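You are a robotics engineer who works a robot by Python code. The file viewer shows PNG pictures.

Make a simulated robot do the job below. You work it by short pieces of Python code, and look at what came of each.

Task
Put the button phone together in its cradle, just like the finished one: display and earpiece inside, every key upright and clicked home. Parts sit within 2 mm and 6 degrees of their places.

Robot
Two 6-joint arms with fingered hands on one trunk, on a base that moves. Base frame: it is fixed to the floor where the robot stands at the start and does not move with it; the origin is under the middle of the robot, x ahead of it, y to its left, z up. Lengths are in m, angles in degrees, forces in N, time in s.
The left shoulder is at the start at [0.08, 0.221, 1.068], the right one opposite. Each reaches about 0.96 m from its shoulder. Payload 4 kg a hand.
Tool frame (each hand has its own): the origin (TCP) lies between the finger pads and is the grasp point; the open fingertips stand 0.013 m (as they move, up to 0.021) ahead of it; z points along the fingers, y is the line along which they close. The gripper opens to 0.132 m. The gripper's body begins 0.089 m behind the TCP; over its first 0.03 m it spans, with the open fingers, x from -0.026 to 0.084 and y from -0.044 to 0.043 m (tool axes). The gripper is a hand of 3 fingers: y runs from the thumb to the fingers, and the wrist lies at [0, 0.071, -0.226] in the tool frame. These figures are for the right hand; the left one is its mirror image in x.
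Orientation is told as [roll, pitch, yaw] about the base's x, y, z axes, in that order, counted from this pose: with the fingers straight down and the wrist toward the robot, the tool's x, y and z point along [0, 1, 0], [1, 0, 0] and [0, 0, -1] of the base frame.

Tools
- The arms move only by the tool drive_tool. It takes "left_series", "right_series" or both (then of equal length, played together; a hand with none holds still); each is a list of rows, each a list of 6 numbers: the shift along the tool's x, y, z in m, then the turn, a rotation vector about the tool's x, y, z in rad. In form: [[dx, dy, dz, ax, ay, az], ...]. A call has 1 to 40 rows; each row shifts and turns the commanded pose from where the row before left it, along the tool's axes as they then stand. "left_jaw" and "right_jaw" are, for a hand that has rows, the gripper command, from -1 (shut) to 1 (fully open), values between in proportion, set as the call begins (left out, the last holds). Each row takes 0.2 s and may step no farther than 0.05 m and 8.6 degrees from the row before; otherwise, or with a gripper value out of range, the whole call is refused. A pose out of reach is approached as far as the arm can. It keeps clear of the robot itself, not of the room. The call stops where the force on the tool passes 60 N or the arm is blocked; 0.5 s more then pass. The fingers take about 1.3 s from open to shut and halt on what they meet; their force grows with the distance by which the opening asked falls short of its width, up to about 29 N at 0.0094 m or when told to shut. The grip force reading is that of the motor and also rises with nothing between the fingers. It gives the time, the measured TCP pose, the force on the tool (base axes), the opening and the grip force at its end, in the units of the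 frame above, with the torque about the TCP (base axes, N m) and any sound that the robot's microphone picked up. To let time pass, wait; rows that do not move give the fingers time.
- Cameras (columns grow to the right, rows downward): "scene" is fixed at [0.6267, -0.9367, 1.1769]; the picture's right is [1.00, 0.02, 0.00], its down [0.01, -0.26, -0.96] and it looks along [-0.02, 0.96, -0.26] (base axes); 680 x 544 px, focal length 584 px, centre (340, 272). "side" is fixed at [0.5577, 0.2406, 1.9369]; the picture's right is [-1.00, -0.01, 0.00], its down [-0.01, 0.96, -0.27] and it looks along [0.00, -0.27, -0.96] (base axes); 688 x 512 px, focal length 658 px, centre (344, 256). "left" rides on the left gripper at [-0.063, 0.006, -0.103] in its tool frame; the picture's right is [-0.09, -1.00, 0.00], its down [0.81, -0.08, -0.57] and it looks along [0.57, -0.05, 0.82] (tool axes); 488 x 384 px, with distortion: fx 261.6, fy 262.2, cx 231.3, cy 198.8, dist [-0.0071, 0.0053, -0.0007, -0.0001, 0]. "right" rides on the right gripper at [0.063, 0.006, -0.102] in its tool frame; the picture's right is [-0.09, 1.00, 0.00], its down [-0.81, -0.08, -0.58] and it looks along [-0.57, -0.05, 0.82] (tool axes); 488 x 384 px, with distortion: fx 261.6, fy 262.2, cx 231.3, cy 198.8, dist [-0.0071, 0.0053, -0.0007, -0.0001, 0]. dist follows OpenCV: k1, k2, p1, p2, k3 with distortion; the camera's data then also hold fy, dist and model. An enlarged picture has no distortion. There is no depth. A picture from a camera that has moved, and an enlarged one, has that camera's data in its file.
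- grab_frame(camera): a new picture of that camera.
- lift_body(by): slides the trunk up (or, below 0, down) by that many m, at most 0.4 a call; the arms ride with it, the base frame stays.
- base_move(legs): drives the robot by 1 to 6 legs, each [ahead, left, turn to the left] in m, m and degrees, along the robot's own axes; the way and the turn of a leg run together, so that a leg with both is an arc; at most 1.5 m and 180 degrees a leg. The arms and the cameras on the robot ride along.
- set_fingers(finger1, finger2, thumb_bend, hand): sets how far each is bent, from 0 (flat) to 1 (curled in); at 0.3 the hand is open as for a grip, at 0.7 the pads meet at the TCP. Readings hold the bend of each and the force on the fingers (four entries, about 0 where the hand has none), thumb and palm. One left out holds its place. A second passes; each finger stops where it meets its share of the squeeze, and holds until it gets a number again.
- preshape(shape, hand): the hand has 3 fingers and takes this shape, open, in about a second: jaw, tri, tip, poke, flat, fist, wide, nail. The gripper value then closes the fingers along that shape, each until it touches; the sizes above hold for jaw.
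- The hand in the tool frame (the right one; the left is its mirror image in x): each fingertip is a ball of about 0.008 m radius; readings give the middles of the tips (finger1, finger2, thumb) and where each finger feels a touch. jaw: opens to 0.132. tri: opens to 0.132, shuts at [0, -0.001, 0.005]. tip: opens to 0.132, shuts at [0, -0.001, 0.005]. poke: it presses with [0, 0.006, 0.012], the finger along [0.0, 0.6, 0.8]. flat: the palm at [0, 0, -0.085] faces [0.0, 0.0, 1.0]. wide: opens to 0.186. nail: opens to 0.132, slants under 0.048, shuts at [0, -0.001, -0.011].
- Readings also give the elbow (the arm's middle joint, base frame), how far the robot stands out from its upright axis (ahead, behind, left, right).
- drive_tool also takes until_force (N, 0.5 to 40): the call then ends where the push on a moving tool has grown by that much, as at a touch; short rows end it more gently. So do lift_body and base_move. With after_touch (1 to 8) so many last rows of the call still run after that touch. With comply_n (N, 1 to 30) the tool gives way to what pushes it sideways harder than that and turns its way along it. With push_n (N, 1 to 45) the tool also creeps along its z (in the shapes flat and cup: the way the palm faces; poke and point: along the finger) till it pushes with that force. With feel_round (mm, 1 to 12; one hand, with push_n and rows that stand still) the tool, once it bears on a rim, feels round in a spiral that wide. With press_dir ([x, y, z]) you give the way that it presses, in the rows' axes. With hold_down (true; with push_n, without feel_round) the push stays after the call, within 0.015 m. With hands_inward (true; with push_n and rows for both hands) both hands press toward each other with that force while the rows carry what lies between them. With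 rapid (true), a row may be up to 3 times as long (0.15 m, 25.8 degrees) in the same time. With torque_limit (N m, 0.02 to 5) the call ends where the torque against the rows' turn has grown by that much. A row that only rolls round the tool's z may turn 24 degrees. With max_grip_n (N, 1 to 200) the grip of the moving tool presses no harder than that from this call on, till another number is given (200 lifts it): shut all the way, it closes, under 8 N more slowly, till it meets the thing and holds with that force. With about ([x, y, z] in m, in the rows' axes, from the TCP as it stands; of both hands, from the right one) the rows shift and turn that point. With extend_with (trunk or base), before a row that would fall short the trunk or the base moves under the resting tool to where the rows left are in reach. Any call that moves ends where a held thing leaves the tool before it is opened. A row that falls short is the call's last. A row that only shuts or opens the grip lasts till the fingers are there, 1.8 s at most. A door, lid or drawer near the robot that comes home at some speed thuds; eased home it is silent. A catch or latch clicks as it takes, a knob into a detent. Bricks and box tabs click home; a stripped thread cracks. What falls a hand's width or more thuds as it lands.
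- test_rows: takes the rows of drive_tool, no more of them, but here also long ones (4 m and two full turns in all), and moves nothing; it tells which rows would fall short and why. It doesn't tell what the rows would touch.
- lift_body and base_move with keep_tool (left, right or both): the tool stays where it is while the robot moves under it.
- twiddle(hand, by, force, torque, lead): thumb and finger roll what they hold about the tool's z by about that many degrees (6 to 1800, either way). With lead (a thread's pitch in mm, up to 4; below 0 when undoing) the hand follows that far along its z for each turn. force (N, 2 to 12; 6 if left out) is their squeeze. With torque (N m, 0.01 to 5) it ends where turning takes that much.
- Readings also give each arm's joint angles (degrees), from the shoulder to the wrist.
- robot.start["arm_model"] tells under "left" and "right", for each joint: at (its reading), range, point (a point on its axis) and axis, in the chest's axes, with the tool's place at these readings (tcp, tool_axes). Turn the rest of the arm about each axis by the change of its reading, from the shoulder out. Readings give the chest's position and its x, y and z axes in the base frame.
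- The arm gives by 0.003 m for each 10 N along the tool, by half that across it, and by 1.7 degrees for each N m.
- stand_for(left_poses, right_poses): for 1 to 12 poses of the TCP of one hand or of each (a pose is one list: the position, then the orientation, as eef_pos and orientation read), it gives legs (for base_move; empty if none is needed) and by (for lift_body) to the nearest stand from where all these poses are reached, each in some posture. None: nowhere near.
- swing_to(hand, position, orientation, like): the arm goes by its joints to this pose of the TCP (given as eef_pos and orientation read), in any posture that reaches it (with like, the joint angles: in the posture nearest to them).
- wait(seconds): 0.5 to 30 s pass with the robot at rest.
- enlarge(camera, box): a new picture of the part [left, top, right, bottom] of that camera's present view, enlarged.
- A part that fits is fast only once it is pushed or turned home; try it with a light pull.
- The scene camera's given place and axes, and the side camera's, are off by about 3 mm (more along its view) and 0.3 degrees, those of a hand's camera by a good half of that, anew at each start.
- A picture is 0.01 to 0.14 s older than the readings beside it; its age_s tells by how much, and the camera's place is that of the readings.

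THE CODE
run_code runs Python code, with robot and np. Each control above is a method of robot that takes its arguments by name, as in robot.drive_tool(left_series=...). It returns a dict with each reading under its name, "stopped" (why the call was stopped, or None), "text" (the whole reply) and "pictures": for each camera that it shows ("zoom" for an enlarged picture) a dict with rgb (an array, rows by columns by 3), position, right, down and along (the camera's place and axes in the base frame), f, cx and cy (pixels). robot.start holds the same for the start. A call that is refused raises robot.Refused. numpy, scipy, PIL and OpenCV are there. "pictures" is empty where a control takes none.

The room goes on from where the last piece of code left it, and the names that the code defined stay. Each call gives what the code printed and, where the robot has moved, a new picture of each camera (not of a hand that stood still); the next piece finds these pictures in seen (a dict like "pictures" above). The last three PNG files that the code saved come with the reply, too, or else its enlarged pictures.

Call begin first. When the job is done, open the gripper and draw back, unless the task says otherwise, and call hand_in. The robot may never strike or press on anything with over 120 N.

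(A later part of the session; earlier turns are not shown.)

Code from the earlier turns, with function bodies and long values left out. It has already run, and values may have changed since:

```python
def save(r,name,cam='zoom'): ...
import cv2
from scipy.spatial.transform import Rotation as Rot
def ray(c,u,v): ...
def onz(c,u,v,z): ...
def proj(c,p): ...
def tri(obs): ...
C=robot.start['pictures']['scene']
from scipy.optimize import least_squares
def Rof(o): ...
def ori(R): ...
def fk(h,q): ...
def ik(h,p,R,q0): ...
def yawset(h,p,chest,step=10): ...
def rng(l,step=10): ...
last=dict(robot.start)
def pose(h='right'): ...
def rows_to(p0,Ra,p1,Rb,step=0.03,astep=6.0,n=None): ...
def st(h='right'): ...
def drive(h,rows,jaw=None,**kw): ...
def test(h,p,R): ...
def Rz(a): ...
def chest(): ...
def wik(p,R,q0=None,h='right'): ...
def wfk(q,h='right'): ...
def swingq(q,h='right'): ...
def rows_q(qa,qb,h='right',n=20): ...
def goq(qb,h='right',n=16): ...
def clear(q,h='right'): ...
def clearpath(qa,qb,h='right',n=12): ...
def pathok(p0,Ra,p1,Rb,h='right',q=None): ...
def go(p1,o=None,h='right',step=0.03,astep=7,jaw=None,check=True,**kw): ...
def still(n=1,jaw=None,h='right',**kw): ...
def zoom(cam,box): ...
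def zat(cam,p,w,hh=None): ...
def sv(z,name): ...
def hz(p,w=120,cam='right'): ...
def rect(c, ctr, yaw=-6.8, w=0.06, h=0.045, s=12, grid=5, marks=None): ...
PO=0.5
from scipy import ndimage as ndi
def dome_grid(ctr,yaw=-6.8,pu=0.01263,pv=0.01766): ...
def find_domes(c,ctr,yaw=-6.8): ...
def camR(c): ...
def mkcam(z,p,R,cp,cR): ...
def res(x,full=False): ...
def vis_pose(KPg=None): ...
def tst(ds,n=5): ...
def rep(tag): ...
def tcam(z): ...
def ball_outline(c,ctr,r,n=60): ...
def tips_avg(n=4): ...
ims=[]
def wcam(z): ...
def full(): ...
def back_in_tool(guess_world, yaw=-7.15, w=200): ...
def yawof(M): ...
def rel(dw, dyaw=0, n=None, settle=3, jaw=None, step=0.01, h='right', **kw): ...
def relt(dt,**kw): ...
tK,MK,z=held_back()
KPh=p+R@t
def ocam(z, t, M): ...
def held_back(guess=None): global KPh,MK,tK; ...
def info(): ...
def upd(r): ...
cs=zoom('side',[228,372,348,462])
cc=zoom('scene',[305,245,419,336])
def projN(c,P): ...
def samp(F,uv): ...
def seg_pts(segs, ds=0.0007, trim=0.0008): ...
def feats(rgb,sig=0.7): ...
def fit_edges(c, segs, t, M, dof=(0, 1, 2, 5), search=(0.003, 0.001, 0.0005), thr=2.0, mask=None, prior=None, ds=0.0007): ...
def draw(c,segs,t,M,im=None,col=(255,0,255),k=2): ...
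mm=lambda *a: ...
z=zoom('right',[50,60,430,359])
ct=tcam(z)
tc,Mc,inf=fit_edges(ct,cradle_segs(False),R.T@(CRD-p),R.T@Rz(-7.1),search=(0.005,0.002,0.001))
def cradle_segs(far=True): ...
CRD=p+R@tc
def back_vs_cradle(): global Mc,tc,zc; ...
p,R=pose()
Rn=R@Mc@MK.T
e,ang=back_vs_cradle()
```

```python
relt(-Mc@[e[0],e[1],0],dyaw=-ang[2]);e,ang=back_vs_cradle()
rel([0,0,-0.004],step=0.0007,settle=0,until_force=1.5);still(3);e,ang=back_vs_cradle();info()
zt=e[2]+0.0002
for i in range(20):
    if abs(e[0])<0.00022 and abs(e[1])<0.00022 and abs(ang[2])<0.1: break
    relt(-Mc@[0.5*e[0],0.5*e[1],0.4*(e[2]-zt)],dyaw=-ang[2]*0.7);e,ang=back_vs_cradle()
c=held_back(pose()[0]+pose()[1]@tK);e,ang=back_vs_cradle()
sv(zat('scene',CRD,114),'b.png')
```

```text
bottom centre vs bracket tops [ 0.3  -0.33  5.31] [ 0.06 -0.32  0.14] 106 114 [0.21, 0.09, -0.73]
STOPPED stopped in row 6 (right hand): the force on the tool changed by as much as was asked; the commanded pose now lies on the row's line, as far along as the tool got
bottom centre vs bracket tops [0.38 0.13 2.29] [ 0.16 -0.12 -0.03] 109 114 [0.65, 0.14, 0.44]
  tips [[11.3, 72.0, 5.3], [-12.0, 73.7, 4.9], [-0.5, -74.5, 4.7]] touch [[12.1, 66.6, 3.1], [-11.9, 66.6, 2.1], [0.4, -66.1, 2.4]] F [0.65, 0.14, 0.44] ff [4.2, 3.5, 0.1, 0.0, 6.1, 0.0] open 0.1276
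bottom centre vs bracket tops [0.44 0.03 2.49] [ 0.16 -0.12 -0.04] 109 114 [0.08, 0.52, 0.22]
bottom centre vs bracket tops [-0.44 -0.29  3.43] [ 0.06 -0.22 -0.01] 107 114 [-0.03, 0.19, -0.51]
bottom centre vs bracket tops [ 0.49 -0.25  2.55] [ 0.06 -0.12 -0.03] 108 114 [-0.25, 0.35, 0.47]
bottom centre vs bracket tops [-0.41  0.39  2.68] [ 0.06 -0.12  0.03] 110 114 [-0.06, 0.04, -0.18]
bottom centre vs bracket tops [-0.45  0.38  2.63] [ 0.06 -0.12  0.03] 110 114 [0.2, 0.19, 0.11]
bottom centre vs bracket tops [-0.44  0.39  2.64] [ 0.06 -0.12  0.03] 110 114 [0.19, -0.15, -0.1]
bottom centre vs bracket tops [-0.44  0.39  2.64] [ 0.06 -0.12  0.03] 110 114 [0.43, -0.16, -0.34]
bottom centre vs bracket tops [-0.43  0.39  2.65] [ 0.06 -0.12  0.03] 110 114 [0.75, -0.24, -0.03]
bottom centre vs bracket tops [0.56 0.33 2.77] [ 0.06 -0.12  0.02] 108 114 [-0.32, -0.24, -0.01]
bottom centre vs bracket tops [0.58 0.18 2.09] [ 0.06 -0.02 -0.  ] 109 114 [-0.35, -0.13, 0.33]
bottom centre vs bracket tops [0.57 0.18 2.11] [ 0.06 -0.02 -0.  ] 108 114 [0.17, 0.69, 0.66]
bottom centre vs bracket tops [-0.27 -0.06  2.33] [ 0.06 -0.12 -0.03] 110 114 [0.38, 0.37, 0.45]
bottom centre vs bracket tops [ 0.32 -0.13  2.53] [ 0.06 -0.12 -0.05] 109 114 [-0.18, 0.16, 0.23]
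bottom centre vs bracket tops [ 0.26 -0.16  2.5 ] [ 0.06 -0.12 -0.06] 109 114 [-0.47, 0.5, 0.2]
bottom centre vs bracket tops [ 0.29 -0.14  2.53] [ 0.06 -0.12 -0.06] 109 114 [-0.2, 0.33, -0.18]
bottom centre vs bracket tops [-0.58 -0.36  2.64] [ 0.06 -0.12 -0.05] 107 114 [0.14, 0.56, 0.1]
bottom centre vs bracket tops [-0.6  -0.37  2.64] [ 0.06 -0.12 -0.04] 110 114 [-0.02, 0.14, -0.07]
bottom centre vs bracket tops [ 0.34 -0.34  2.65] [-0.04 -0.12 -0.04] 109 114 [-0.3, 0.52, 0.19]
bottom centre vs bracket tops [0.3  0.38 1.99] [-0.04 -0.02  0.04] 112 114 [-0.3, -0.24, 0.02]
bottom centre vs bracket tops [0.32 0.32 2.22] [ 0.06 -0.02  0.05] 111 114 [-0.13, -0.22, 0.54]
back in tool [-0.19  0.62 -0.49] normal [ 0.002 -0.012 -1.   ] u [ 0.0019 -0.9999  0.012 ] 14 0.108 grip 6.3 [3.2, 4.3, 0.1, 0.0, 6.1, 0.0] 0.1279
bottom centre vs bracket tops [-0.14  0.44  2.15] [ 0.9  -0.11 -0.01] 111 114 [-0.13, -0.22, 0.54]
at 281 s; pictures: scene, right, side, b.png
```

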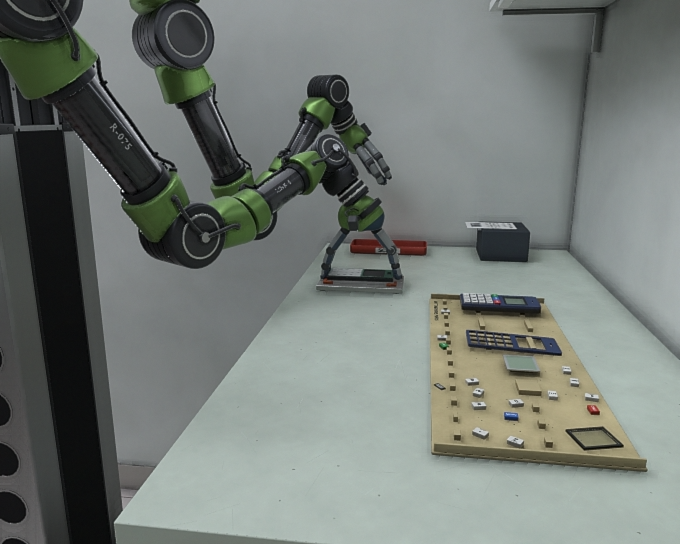

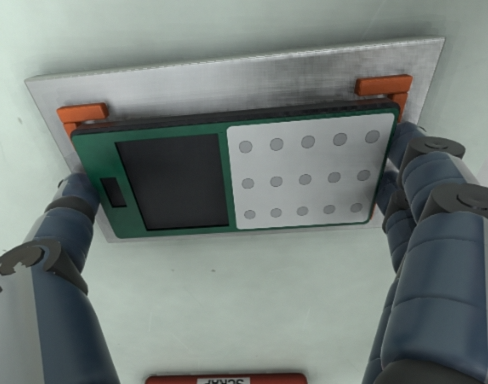

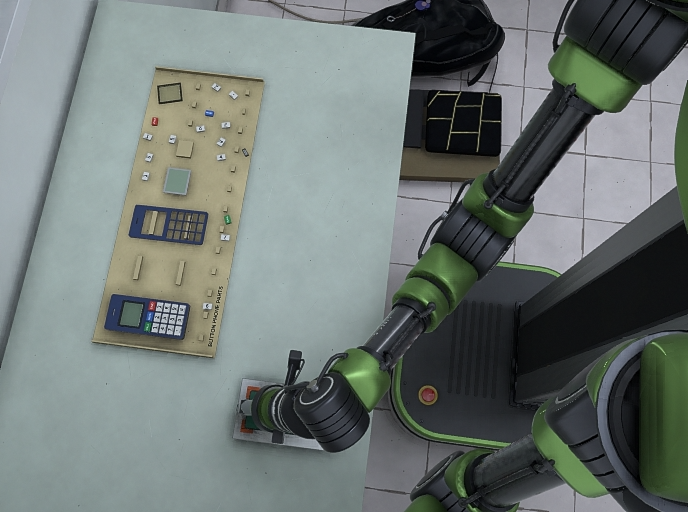

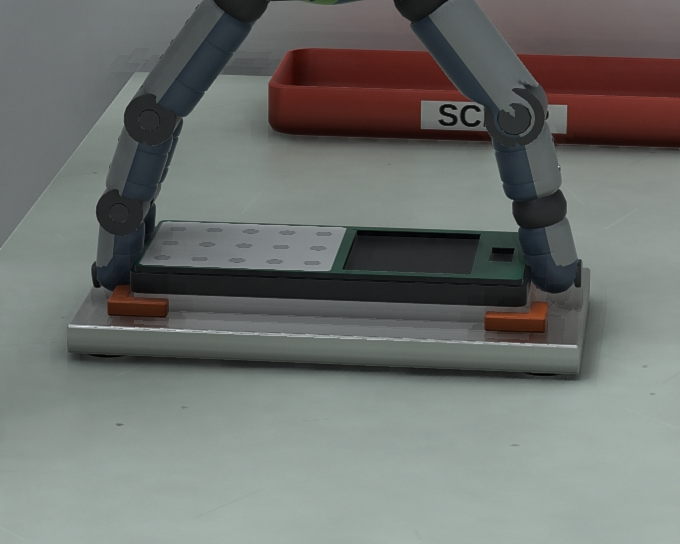

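```python
def hop(dt,up=0.002,dyaw=0,settle=3,**kw):
    # go up a little, shift by dt (tool frame) and come back down
    p,R=pose();u=R.T@[0,0,up];rv=R.T@[0,0,np.radians(dyaw)]
    return drive('right',[[*(u+dt),*rv],[0]*6,[*(-u/2),0,0,0],[*(-u/2),0,0,0]]+[[0]*6]*settle,**kw)
for i in range(12):
    if abs(e[0])<0.0003 and abs(e[1])<0.00025 and abs(ang[2])<0.1: break
    hop(-Mc@[0.4*e[0],0.4*e[1],0.4*(e[2]-0.0024)],dyaw=-ang[2]*.7)
    c=held_back(pose()[0]+pose()[1]@tK);e,ang=back_vs_cradle()
else: print('not yet')
sv(zat('scene',CRD,114),'b.png')
```

```text
back in tool [-0.24  0.64 -0.33] normal [ 0.002 -0.013 -1.   ] u [ 0.002  -0.9999  0.0134] 15 0.198 grip 6.0 [3.6, 3.7, 0.0, 0.0, 6.2, 0.0] 0.1279
bottom centre vs bracket tops [-1.   -0.02  2.05] [ 0.84 -0.13 -0.09] 111 114 [-0.08, 0.54, -0.21]
back in tool [-0.26  0.63 -0.32] normal [ 0.003 -0.013 -1.   ] u [ 0.0021 -0.9999  0.0132] 15 0.21 grip 6.5 [3.9, 3.8, 0.0, 0.0, 6.0, 0.1] 0.1279
bottom centre vs bracket tops [ 0.19 -0.24  1.96] [ 0.86 -0.04 -0.11] 109 114 [0.07, 0.37, 0.43]
back in tool [-0.28  0.46  0.14] normal [-0.028 -0.015 -0.999] u [ 0.0024 -0.9999  0.0145] 15 0.188 grip 6.1 [3.3, 3.5, 0.1, 0.0, 5.7, 0.0] 0.1294
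bottom centre vs bracket tops [ 0.26 -0.95  2.67] [-0.83  0.03  0.31] 105 114 [-0.07, -0.16, 0.3]
back in tool [-0.28  0.4   0.16] normal [-0.028 -0.014 -1.   ] u [ 0.0022 -0.9999  0.0143] 15 0.169 grip 5.4 [3.0, 3.4, 0.0, 0.0, 5.8, 0.0] 0.1294
bottom centre vs bracket tops [0.57 0.25 2.38] [-0.81  0.02  0.36] 108 114 [-0.17, 0.43, -0.33]
back in tool [-0.28  0.38  0.19] normal [-0.028 -0.014 -1.   ] u [ 0.0023 -0.9999  0.0144] 15 0.19 grip 6.1 [2.8, 3.5, 0.1, 0.0, 5.8, 0.1] 0.1294
bottom centre vs bracket tops [-0.26 -0.04  2.16] [-0.89  0.13 -0.13] 110 114 [0.07, -0.3, -0.3]
back in tool [-0.3  -0.39  0.03] normal [-0.039 -0.011 -0.999] u [ 0.0019 -0.9999  0.0113] 15 0.168 grip 6.0 [3.1, 3.3, 0.0, 0.0, 5.7, 0.0] 0.129
bottom centre vs bracket tops [0.59 0.11 2.72] [-1.56 -0.05 -0.11] 109 114 [-0.08, 0.04, -0.06]
back in tool [-0.25  0.2  -0.3 ] normal [ 0.008 -0.011 -1.   ] u [ 0.0017 -0.9999  0.0111] 15 0.208 grip 5.7 [3.3, 3.3, 0.0, 0.0, 5.4, 0.1] 0.1279
bottom centre vs bracket tops [-0.53  0.73  2.15] [ 1.17 -0.06 -0.11] 111 114 [-0.31, 0.18, -0.13]
back in tool [-0.22  0.18 -0.3 ] normal [ 0.008 -0.011 -1.   ] u [ 0.0017 -0.9999  0.0113] 15 0.202 grip 6.5 [2.9, 2.9, 0.0, 0.0, 5.5, 0.1] 0.1279
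bottom centre vs bracket tops [0.74 0.33 3.87] [ 1.14 -0.05 -0.1 ] 109 114 [0.01, 0.09, -0.79]
back in tool [-0.23  0.2  -0.29] normal [ 0.008 -0.011 -1.   ] u [ 0.0016 -0.9999  0.0114] 15 0.215 grip 6.0 [3.0, 3.2, 0.0, 0.0, 5.5, 0.1] 0.1279
bottom centre vs bracket tops [-0.16  0.79  2.54] [ 1.16 -0.05 -0.08] 111 114 [-0.02, 0.0, -0.12]
back in tool [-0.28  0.16  0.28] normal [-0.038 -0.011 -0.999] u [ 0.0018 -0.9999  0.0107] 15 0.183 grip 6.1 [3.0, 3.2, 0.0, 0.1, 5.5, 0.0] 0.1297
bottom centre vs bracket tops [-1.02 -0.04  2.07] [-1.49 -0.08 -0.12] 109 114 [-0.39, -0.28, -0.18]
back in tool [-0.26  0.16  0.26] normal [-0.04  -0.01  -0.999] u [ 0.0021 -0.9999  0.0104] 15 0.175 grip 6.3 [4.1, 3.3, 0.0, 0.0, 5.5, 0.0] 0.1297
bottom centre vs bracket tops [ 0.21 -0.26  1.94] [-1.58 -0.31  0.32] 109 114 [-0.02, 0.18, 0.61]
back in tool [-0.25  0.23  0.1 ] normal [-0.007 -0.014 -1.   ] u [ 0.0016 -0.9999  0.0144] 15 0.187 grip 6.2 [4.2, 2.8, 0.0, 0.0, 5.3, 0.0] 0.1292
bottom centre vs bracket tops [ 0.25 -0.16  2.36] [ 0.29 -0.17  0.31] 109 114 [0.02, 0.69, 0.47]
not yet
at 300 s; pictures: scene, side, b.png
```

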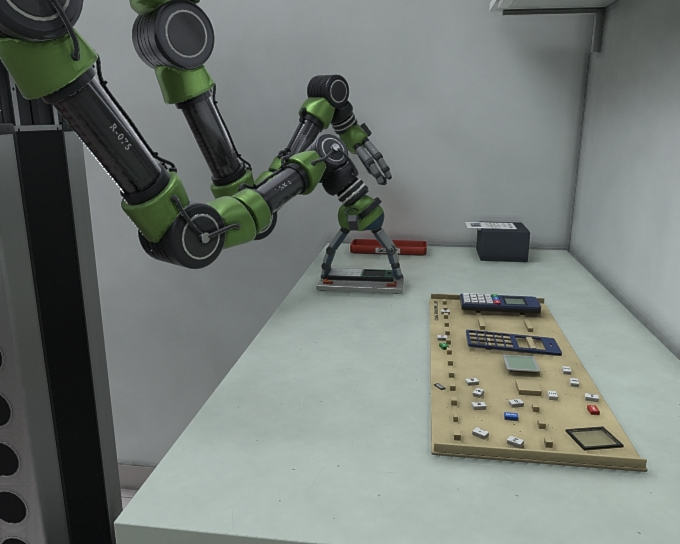

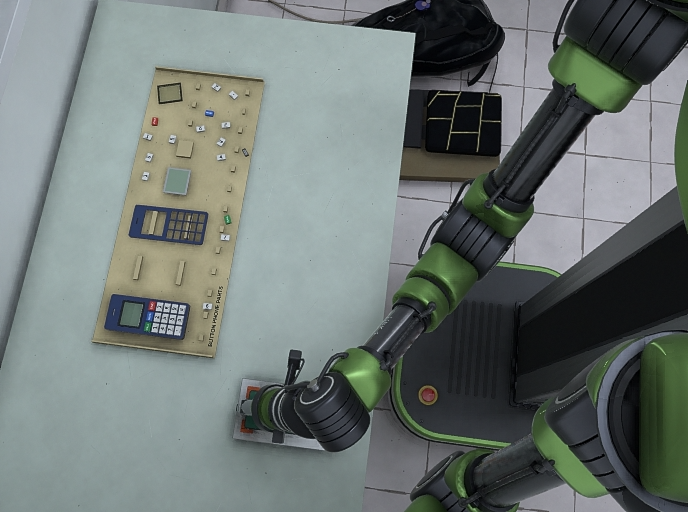

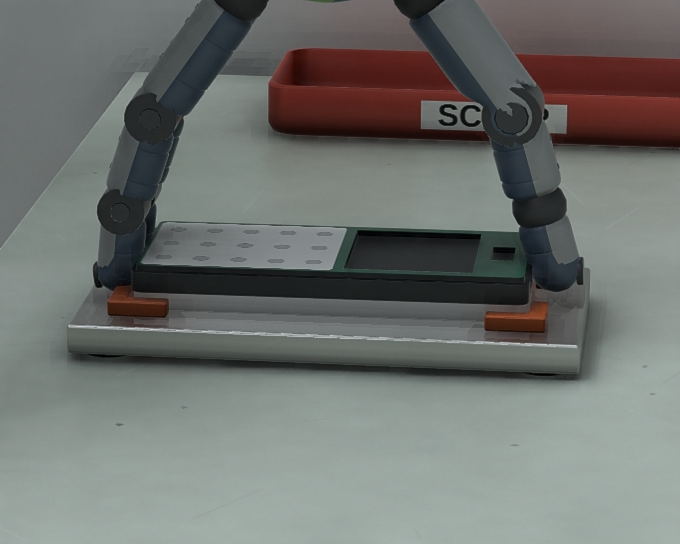

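```python
r=still(6,jaw=0.50);print(r['text'].split('\n')[0],[l for l in r['text'].split('\n') if 'sound' in l or 'click' in l or 'heard' in l]);info()
c=held_back(pose()[0]+pose()[1]@tK+[0,0,-0.004]);e,ang=back_vs_cradle()
sv(zat('scene',CRD,114),'b.png')
```

```text
time: 301.5 []
  tips [[11.6, 78.1, 2.8], [-12.3, 79.1, 3.7], [-0.4, -79.3, 2.5]] touch [] F [-0.12, 0.29, 0.07] ff [0.0, 0.0, 0.0, 0.0, 0.0, 0.1] open 0.138
back in tool [-0.61  0.29  6.74] normal [-0.013 -0.017 -1.   ] u [-0.0007 -0.9999  0.017 ] 15 0.118 grip 0.0 [0.0, 0.0, 0.0, 0.0, 0.0, 0.1] 0.138
bottom centre vs bracket tops [ 0.44  0.   -5.08] [-0.03  0.17 -0.02] 86 114 [-0.12, 0.29, 0.07]
at 302 s; pictures: scene, right, side, b.png
```

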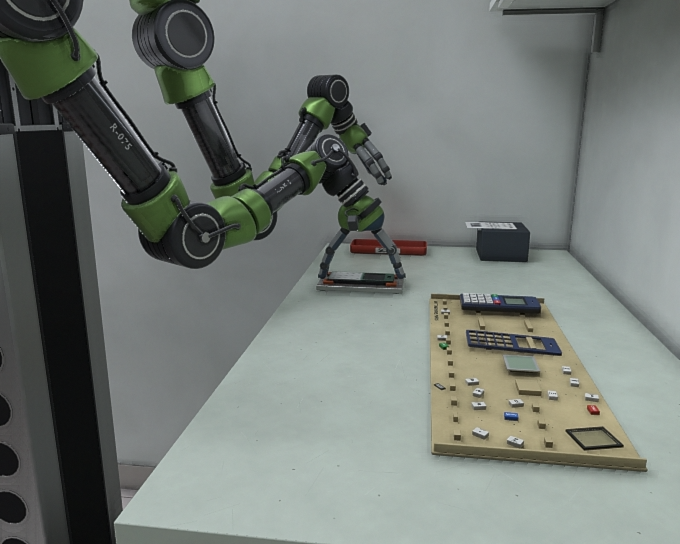

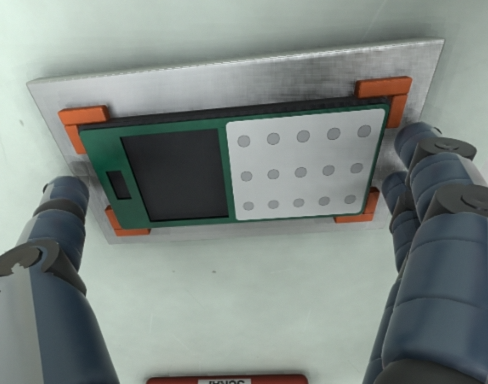

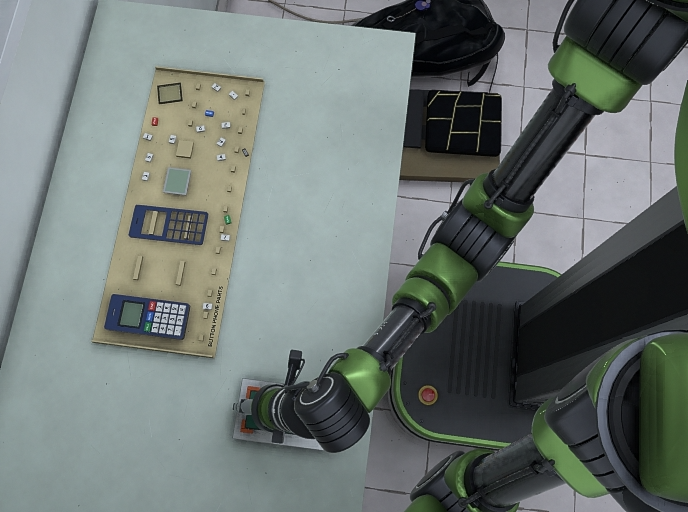

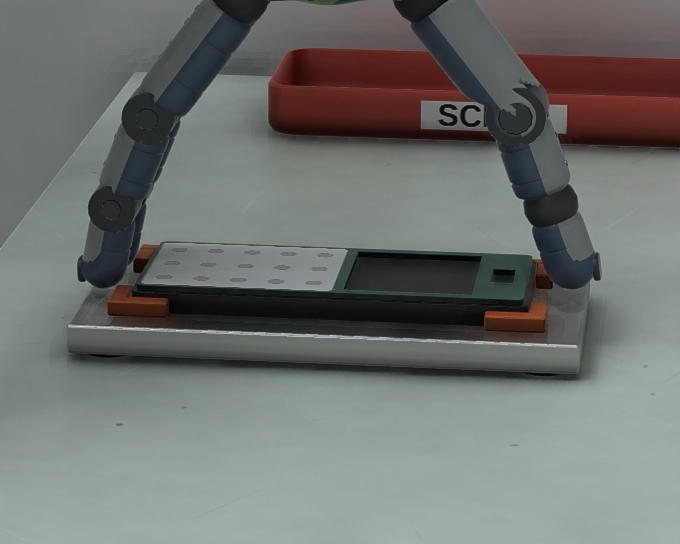

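```python
rel([0,0,0.03]);c=held_back();p,R=pose();PH=p+R@c;KPc=KPh.copy();print('phone centre',PH,yawof(R@MK))
go([0.70,0.02,0.97],173)
upd(robot.preshape(shape='nail',hand='right'))
pt=np.array([0.72,-0.16,0.99]);d=pt-C['position'];d/=np.linalg.norm(d)
xt=-d;yt=np.cross([0,0,-1.],xt);yt/=np.linalg.norm(yt);Rs=np.array([xt,yt,np.cross(xt,yt)]).T
go(pt,Rs);st()
def jw(o): return float(np.clip(o/0.066-1,-1,1))
ims=[]
for o in (0.046,0.040,0.020,0.012,0.007,0.003):
    still(3,jaw=jw(o));p,R=pose();T=np.array(last['right_fingertips']);z=zat('scene',p+R@[0,0,-0.012],110)
    oc=mkcam(z,np.zeros(3),np.eye(3),R.T@(z['position']-p),R.T@camR(z))
    # view in the tool's y-z plane
    B=np.array([[0,-1,0],[0,0,-1],[1,0,0.]]);oc2=mkcam(z,np.zeros(3),B,oc['position'],camR(oc))
    im=rect(oc2,[0,0.008,0],yaw=0,w=0.084,h=0.036,s=8)
    cv2.putText(im,f"{last['right_opening']*1000:.1f}",(300,50),0,0.6,(255,0,0),2);ims.append(im);print(o,last['right_opening'],(T*1000).round(1).tolist())
sv(np.vstack([np.hstack(ims[i:i+2]) for i in (0,2,4)]),'a.png')
```

```text
back in tool [ 0.14  0.32 37.16] normal [-0.013 -0.017 -1.   ] u [-0.0003 -0.9999  0.0167] 15 0.028 grip 0.0 [0.0, 0.0, 0.0, 0.0, 0.0, 0.1] 0.138
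phone centre [0.6491 0.2032 0.861 ] -7.168723784165543
Traceback (most recent call last):
  File "code51", line 7, in <module>
    go(pt,Rs);st()
    ~~^^^^^^^
  File "code22", line 17, in go
    if not ok: raise RuntimeError(msg)
               ^^^^^^^^^^^^^^^^^^^^^^^
RuntimeError: ik fail at 5/5 q=[ -22.   22.    0.  116.  -25. -101. -172.] e=0.0147
at 306 s; pictures: scene, right, side, 631_zoom.png
```

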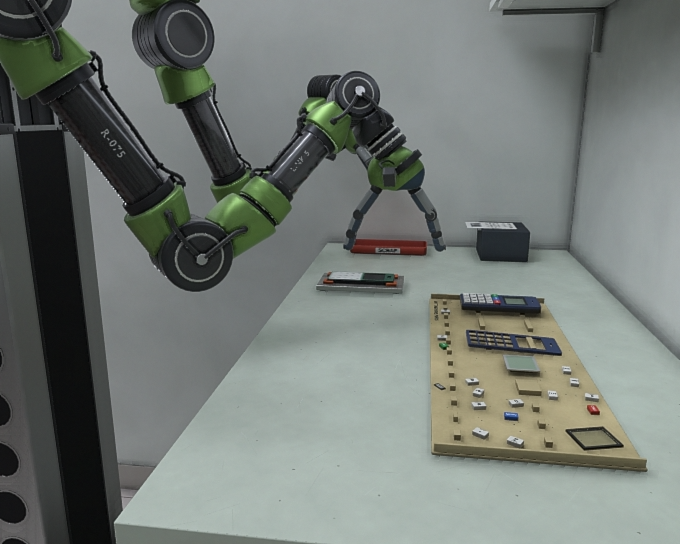

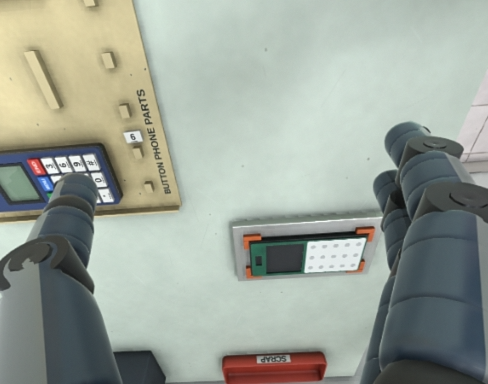

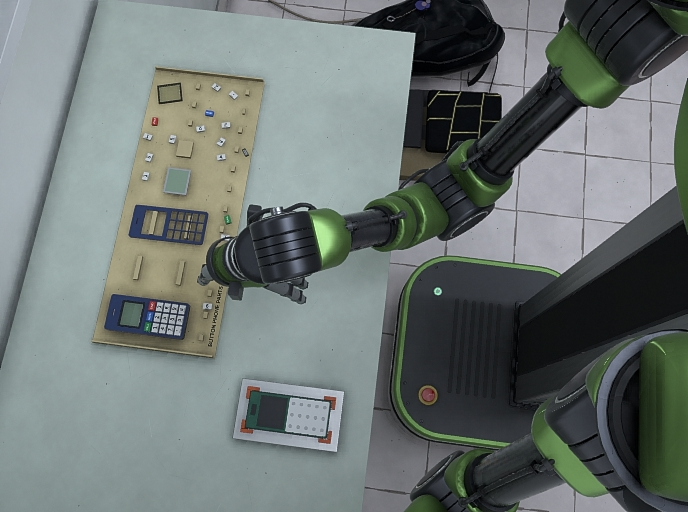

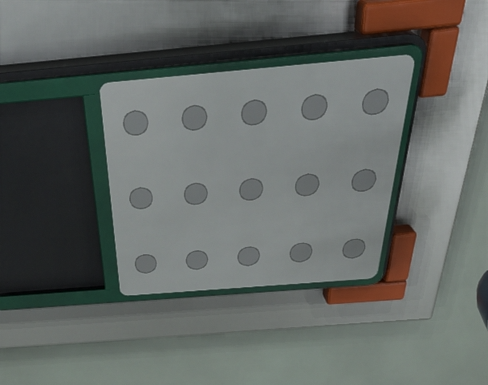

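```python
pt=np.array([0.74,-0.06,0.99]);d=pt-C['position'];d/=np.linalg.norm(d)
xt=-d;yt=np.cross([0,0,-1.],xt);yt/=np.linalg.norm(yt);Rs=np.array([xt,yt,np.cross(xt,yt)]).T
go(pt,Rs);st()
def jw(o): return float(np.clip(o/0.066-1,-1,1))
def sideview(w=0.084,h=0.036,s=8,x0=0.0,zc=-0.008):
    p,R=pose();z=zat('scene',p+R@[0,0,zc],110)
    B=np.array([[0,-1,0],[0,0,-1],[1,0,0.]]);oc2=mkcam(z,np.zeros(3),B,R.T@(z['position']-p),R.T@camR(z))
    return rect(oc2,[0,-zc,x0],yaw=0,w=w,h=h,s=s)
ims=[]
for o in (0.046,0.040,0.020,0.012,0.007,0.003):
    still(3,jaw=jw(o));T=np.array(last['right_fingertips']);im=sideview()
    cv2.putText(im,f"{last['right_opening']*1000:.1f}",(300,50),0,0.6,(255,0,0),2);ims.append(im);print(o,last['right_opening'],(T*1000).round(1).tolist())
sv(np.vstack([np.hstack(ims[i:i+2]) for i in (0,2,4)]),'a.png')
```

```text
t=307.3 right pos [0.7402, -0.0588, 0.9875] ori [11.9, 0.5, 172.8] F [0.0, -0.3, -0.3] open 0.1319 grip 0.1 q [-32.5, 27.8, 0.0, 105.7, -29.3, -100.2, -165.8] stopped None
0.046 0.0453 [[11.8, 30.9, -10.8], [-12.0, 31.0, -10.5], [-0.4, -31.7, -12.1]]
0.04 0.0397 [[12.1, 28.1, -10.3], [-11.8, 27.7, -10.7], [0.4, -28.8, -11.9]]
0.02 0.0192 [[12.2, 18.4, -10.4], [-12.5, 18.1, -9.2], [0.4, -19.4, -12.2]]
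0.012 0.0127 [[12.0, 14.0, -11.2], [-11.5, 13.5, -10.6], [-0.9, -14.6, -13.2]]
0.007 0.0068 [[11.6, 11.6, -11.1], [-12.6, 10.9, -11.2], [0.5, -13.4, -11.7]]
0.003 0.0025 [[12.0, 9.1, -11.4], [-12.0, 9.2, -10.8], [0.1, -11.0, -11.3]]
at 316 s; pictures: scene, right, side, a.png
```

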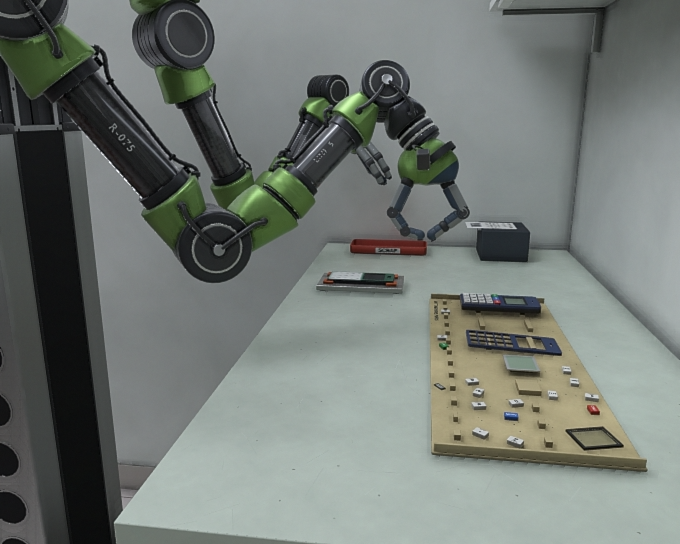

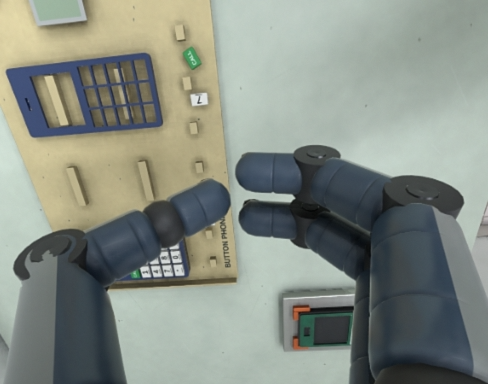

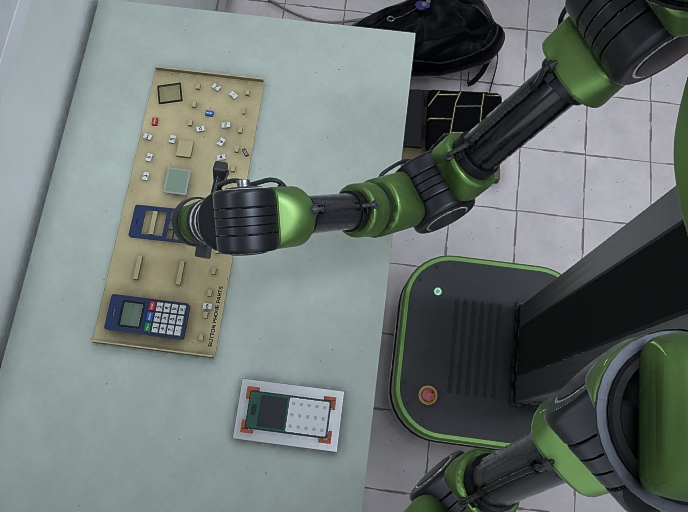

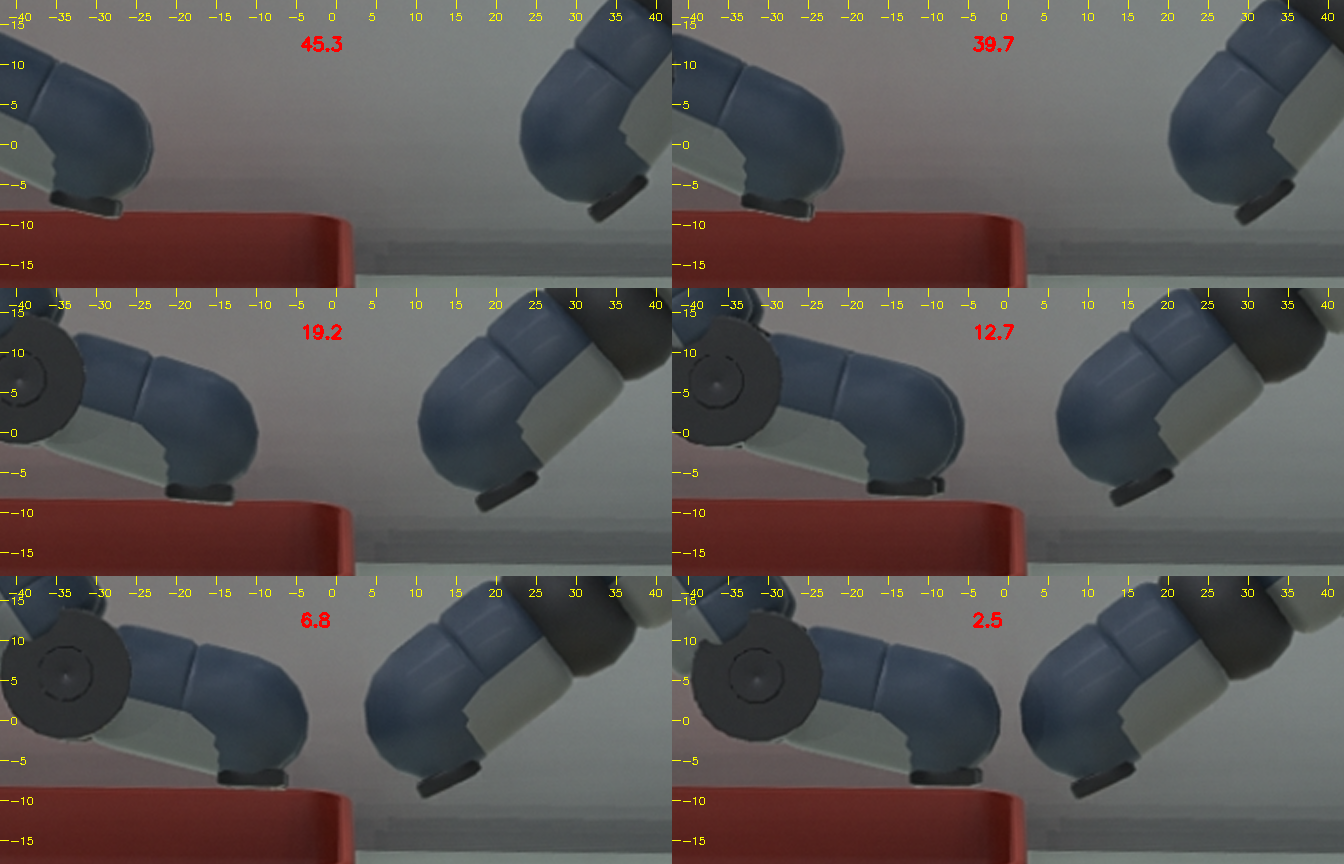

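```python
for zz in (0.855,0.87,0.90):
    print(wik([0.858,-0.198,zz],Rof([0,0,172.85]))[:2])
still(3,jaw=0.3)
go([0.80,-0.12,0.94],168);go([0.857,-0.212,0.885],168);still(3)
DSP=np.array([0.858,-0.198,0.853])
z=wcam(hz(DSP,170));sv(z,'a.png');sv(rect(z,DSP,yaw=-7.15,w=0.06,h=0.066,s=12),'b.png')
sv(zat('scene',DSP,100),'c.png')
```

```text
(array([  -9.3476,   29.082 ,    0.    ,   79.8856,   -6.3621,  -69.4771, -170.5545]), np.float64(9.294984500104949e-08))
(array([  -9.3466,   29.6643,    0.    ,   81.4966,   -6.2763,  -71.6569, -170.8115]), np.float64(6.271216382277142e-08))
(array([  -9.3446,   31.0746,    0.    ,   84.3569,   -6.1407,  -75.9024, -171.2944]), np.float64(5.34624900816134e-08))
at 322 s; pictures: scene, right, side, a.png, b.png, c.png
```

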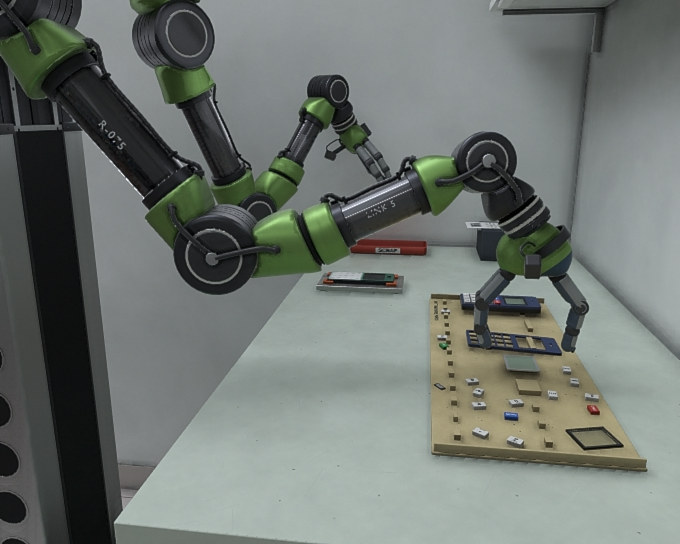

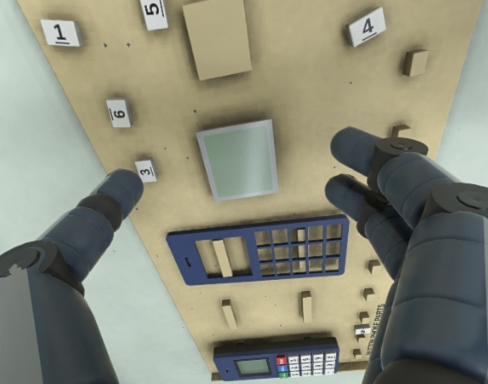

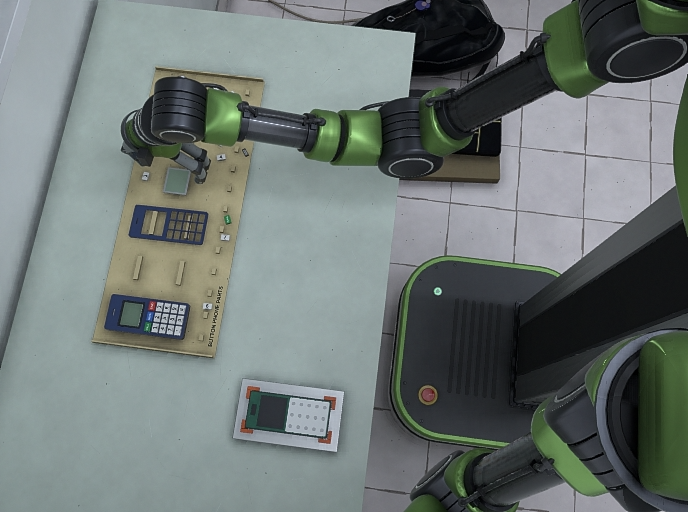

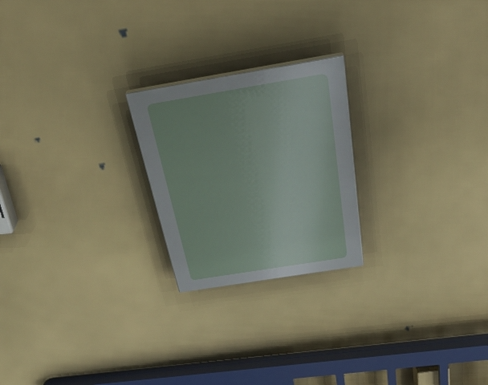

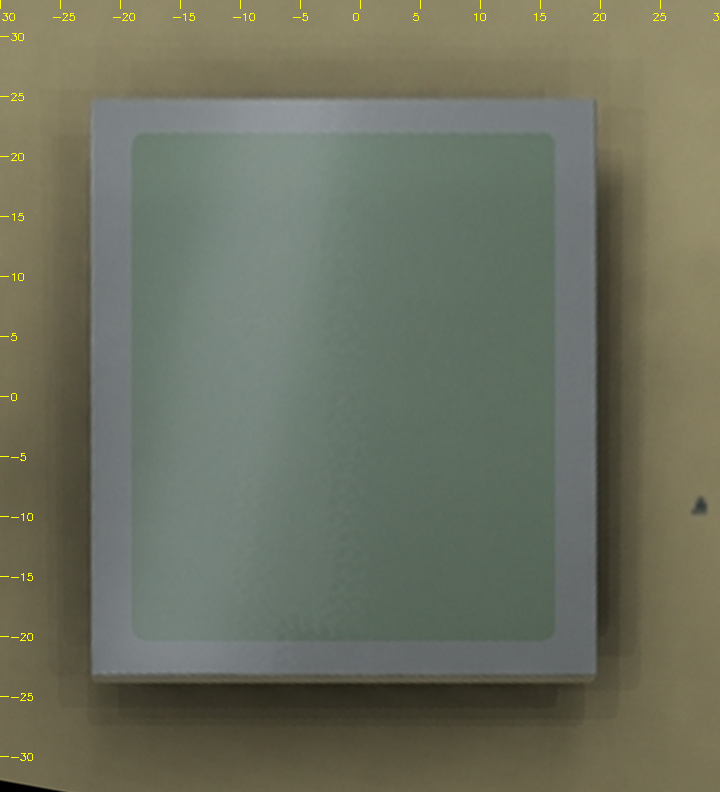

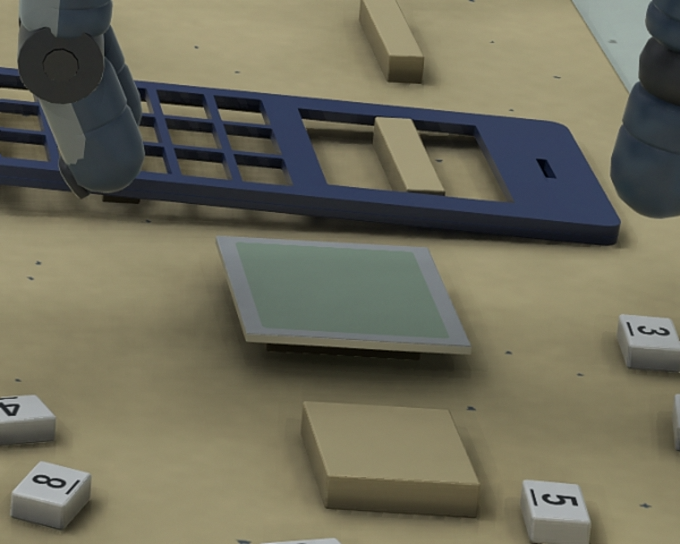

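```python
def rect_segs(a,b,fe='any',sg=1,z=0,cut=0,ctr=(0,0),sides='uUvV'):
    a/=2;b/=2;x,y=ctr;S_=[]
    if 'u' in sides:S_.append((mm(x-a,y-b+cut,z),mm(x-a,y+b-cut,z),[-1,0,0],fe,sg))
    if 'U' in sides:S_.append((mm(x+a,y-b+cut,z),mm(x+a,y+b-cut,z),[1,0,0],fe,sg))
    if 'v' in sides:S_.append((mm(x-a+cut,y-b,z),mm(x+a-cut,y-b,z),[0,-1,0],fe,sg))
    if 'V' in sides:S_.append((mm(x-a+cut,y+b,z),mm(x+a-cut,y+b,z),[0,1,0],fe,sg))
    return S_
def tz(pt,w=120):
    # enlarged hand picture about a point given in the tool frame; camera in the tool frame
    u,v=proj(C0,pt);hh=w*384/488;u=np.clip(u,w/2,488-w/2);v=np.clip(v,hh/2,384-hh/2)
    return tcam(zoom('right',[round(u-w/2),round(v-hh/2),round(u+w/2),round(v+hh/2)]))
C0=tcam(robot.start['pictures']['right'])
def fingmask(c,grow=0.0008):
    T=np.array(last['right_fingertips'])
    def m(Pw,uv):
        ok=np.ones(len(Pw),bool);d=Pw-c['position'];d/=np.linalg.norm(d,axis=1)[:,None]
        for i,t in enumerate(T):
            back=np.array([0,-0.76,-0.65]) if i==2 else np.array([0,0.93,-0.37])
            if last['right_shape']!='nail' or last['right_opening']>0.05: back=np.array([0,np.sign(t[1])*0.4,-0.92])
            for s_ in np.arange(0,0.04,0.004):
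                ok&=np.linalg.norm(np.cross(t+back*s_-c['position'],d),axis=1)>(0.0095 if i==2 else 0.0083)+grow
        return ok
    return m
def show(inf): return {k:(v if k!='per' else {a:(float(b[0]),b[1]) for a,b in v.items()}) for k,v in inf.items() if k!='E'}
DSEG=rect_segs(35.2,42.2,'gr',1,cut=1)+rect_segs(42,48,'br',1)
def see(segs,t,M,w,dof=(0,1,2,5),search=(0.002,0.001,0.0005),**kw):
    c=tz(t,w);t,M,inf=fit_edges(c,segs,t,M,dof=dof,search=search,mask=fingmask(c),**kw);return t,M,inf,c
def seeW(segs,pw,yaw,w,**kw):
    p,R=pose();return see(segs,R.T@(pw-p),R.T@Rz(yaw),w,**kw)
t,M,inf,c=seeW(DSEG,DSP+[-0.001,0.001,0],-7.15,170);p,R=pose();DSP=p+R@t;print(DSP,yawof(R@M),show(inf))
still(3,jaw=jw(0.034))
go(DSP+[0,0,0.008]+Rof([0,0,171.5])@[0,0.0023,0],171.5);still(3)
t,M,inf,c=seeW(DSEG,DSP,-7.15,170);print(t*1000,show(inf));st()
relt(t-[0,-0.0023,0.0005],step=0.003)
t,M,inf,c=seeW(DSEG,DSP,-7.15,170);print(t*1000,show(inf));info()
sv(draw(c,DSEG,t,M),'a.png');sv(zat('scene',DSP,100),'c.png')
```

```text
[ 0.8567 -0.1973  0.8535] -7.1418379419997 {'n': 446, 'N': 446, 'med': 0.16, 'inl': 421, 'per': {0: (-0.03, 55), 1: (-0.05, 55), 2: (-0.02, 45), 3: (-0.05, 45), 4: (0.04, 66), 5: (0.16, 66), 6: (-0.0, 57), 7: (0.01, 57)}}
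[-1.2633 -2.8624  7.2155] {'n': 386, 'N': 446, 'med': 0.13, 'inl': 356, 'per': {0: (-0.02, 55), 1: (0.0, 36), 2: (0.0, 45), 3: (-0.02, 45), 4: (0.05, 57), 5: (0.17, 34), 6: (-0.02, 57), 7: (-0.01, 57)}}
t=325.4 right pos [0.8529, -0.1988, 0.8592] ori [0.2, 0.0, 171.3] F [0.9, 0.0, 0.1] open 0.0333 grip 0.0 q [-9.7, 28.5, 0.0, 81.8, -7.7, -71.0, -168.9] stopped None
[-0.5437 -1.7597 -0.9789] {'n': 354, 'N': 446, 'med': 0.15, 'inl': 331, 'per': {0: (-0.0, 55), 1: (-0.0, 33), 2: (0.01, 45), 3: (-0.02, 45), 4: (0.05, 30), 5: (0.18, 34), 6: (-0.02, 57), 7: (-0.01, 55)}}
  tips [[11.6, 25.1, -9.7], [-12.0, 25.3, -10.4], [0.1, -25.4, -10.3]] touch [] F [-0.32, -0.07, 0.18] ff [0.0, 0.0, 0.0, 0.0, 0.0, 0.0] open 0.0333
at 327 s; pictures: scene, right, side, a.png, c.png
```

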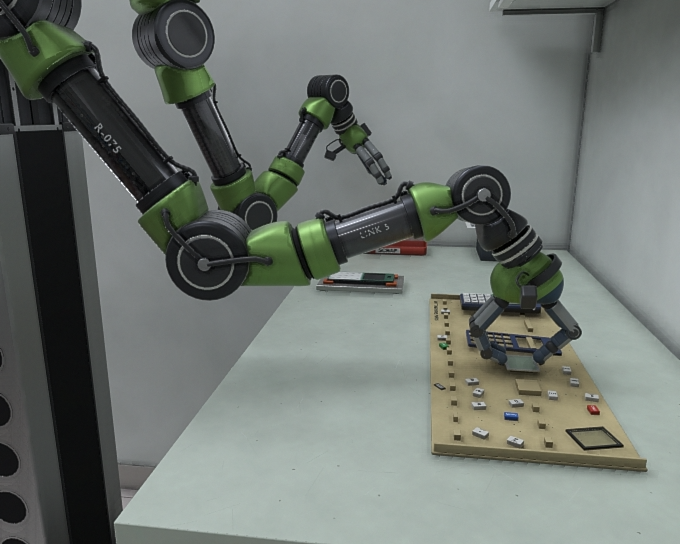

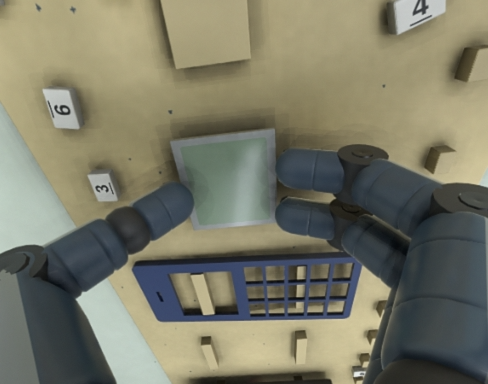

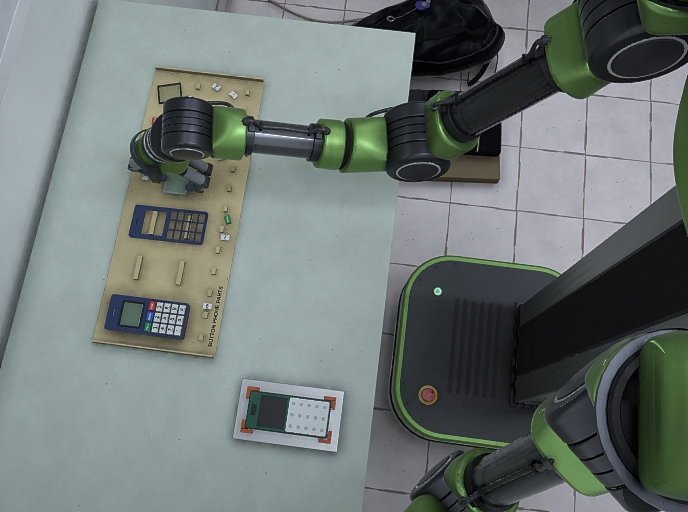

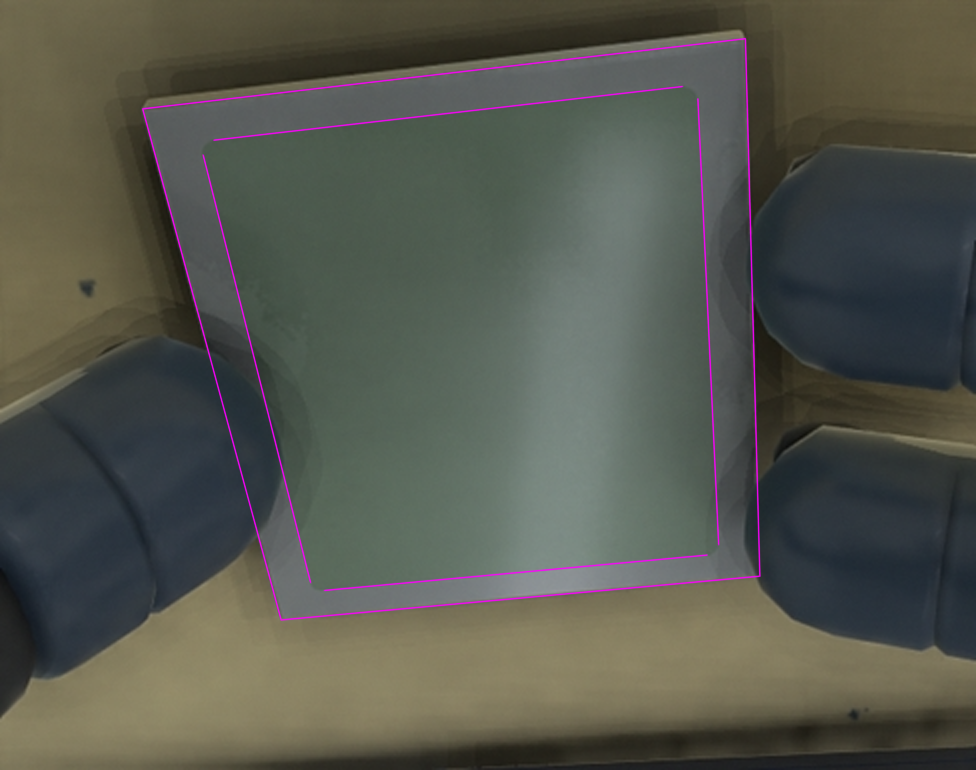

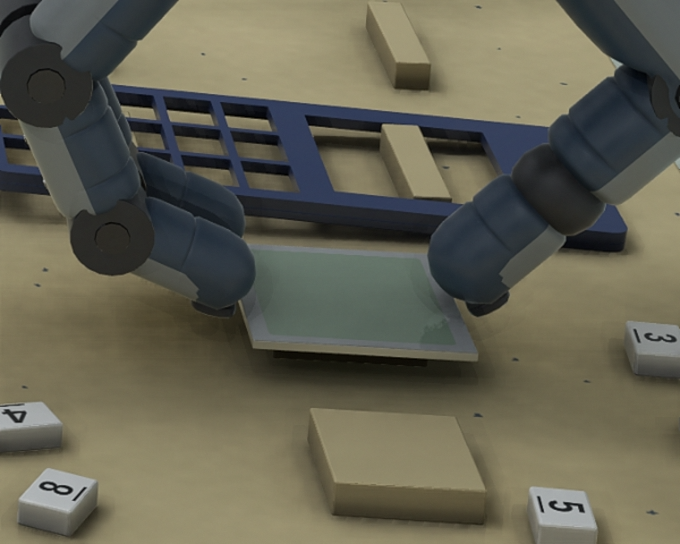

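```python
def sd(dof=(0,1,2,3,4,5)):
    global t,M,c,inf
    t,M,inf,c=see(DSEG,t,M,170,dof=dof);print('display in tool',(t*1000).round(2),'normal',M[:,2].round(3),'u',M[:,0].round(3),inf['inl'],inf['n'])
rel([0,0,-0.002],step=0.001);t=t+[0,0,-0.002];sd();info()
a=zat('scene',DSP,100)['rgb'][150:400]
still(8,jaw=-1,max_grip_n=5);sd();info()
b=zat('scene',DSP,100)['rgb'][150:400]
sv(draw(c,DSEG,t,M),'a.png');sv(cv2.resize(np.vstack([a,b]),None,fx=1.6,fy=1.6,interpolation=cv2.INTER_CUBIC),'c.png')
```

```text
display in tool [-0.64 -1.64 -4.46] normal [-0.002 -0.033 -0.999] u [-0.025 -0.999  0.033] 337 340
  tips [[11.6, 25.1, -9.7], [-12.0, 25.3, -10.4], [0.4, -25.5, -11.4]] touch [None, None, [0.4, -24.1, -3.8]] F [-0.12, -0.18, 0.82] ff [0.0, 0.2, 0.0, 0.0, 0.6, 0.0] open 0.0341
display in tool [-0.69 -1.87 -3.59] normal [-0.002 -0.014 -1.   ] u [-0.016 -1.     0.014] 290 298
  tips [[11.4, 23.1, -9.5], [-11.9, 22.7, -10.4], [0.0, -23.9, -12.3]] touch [[7.4, 19.4, -2.9], [-14.6, 18.2, -2.9], [2.6, -23.1, -3.5]] F [-0.39, 0.22, 2.51] ff [3.1, 3.0, 0.1, 0.0, 7.1, 0.1] open 0.0302
at 330 s; pictures: scene, side, a.png, c.png
```

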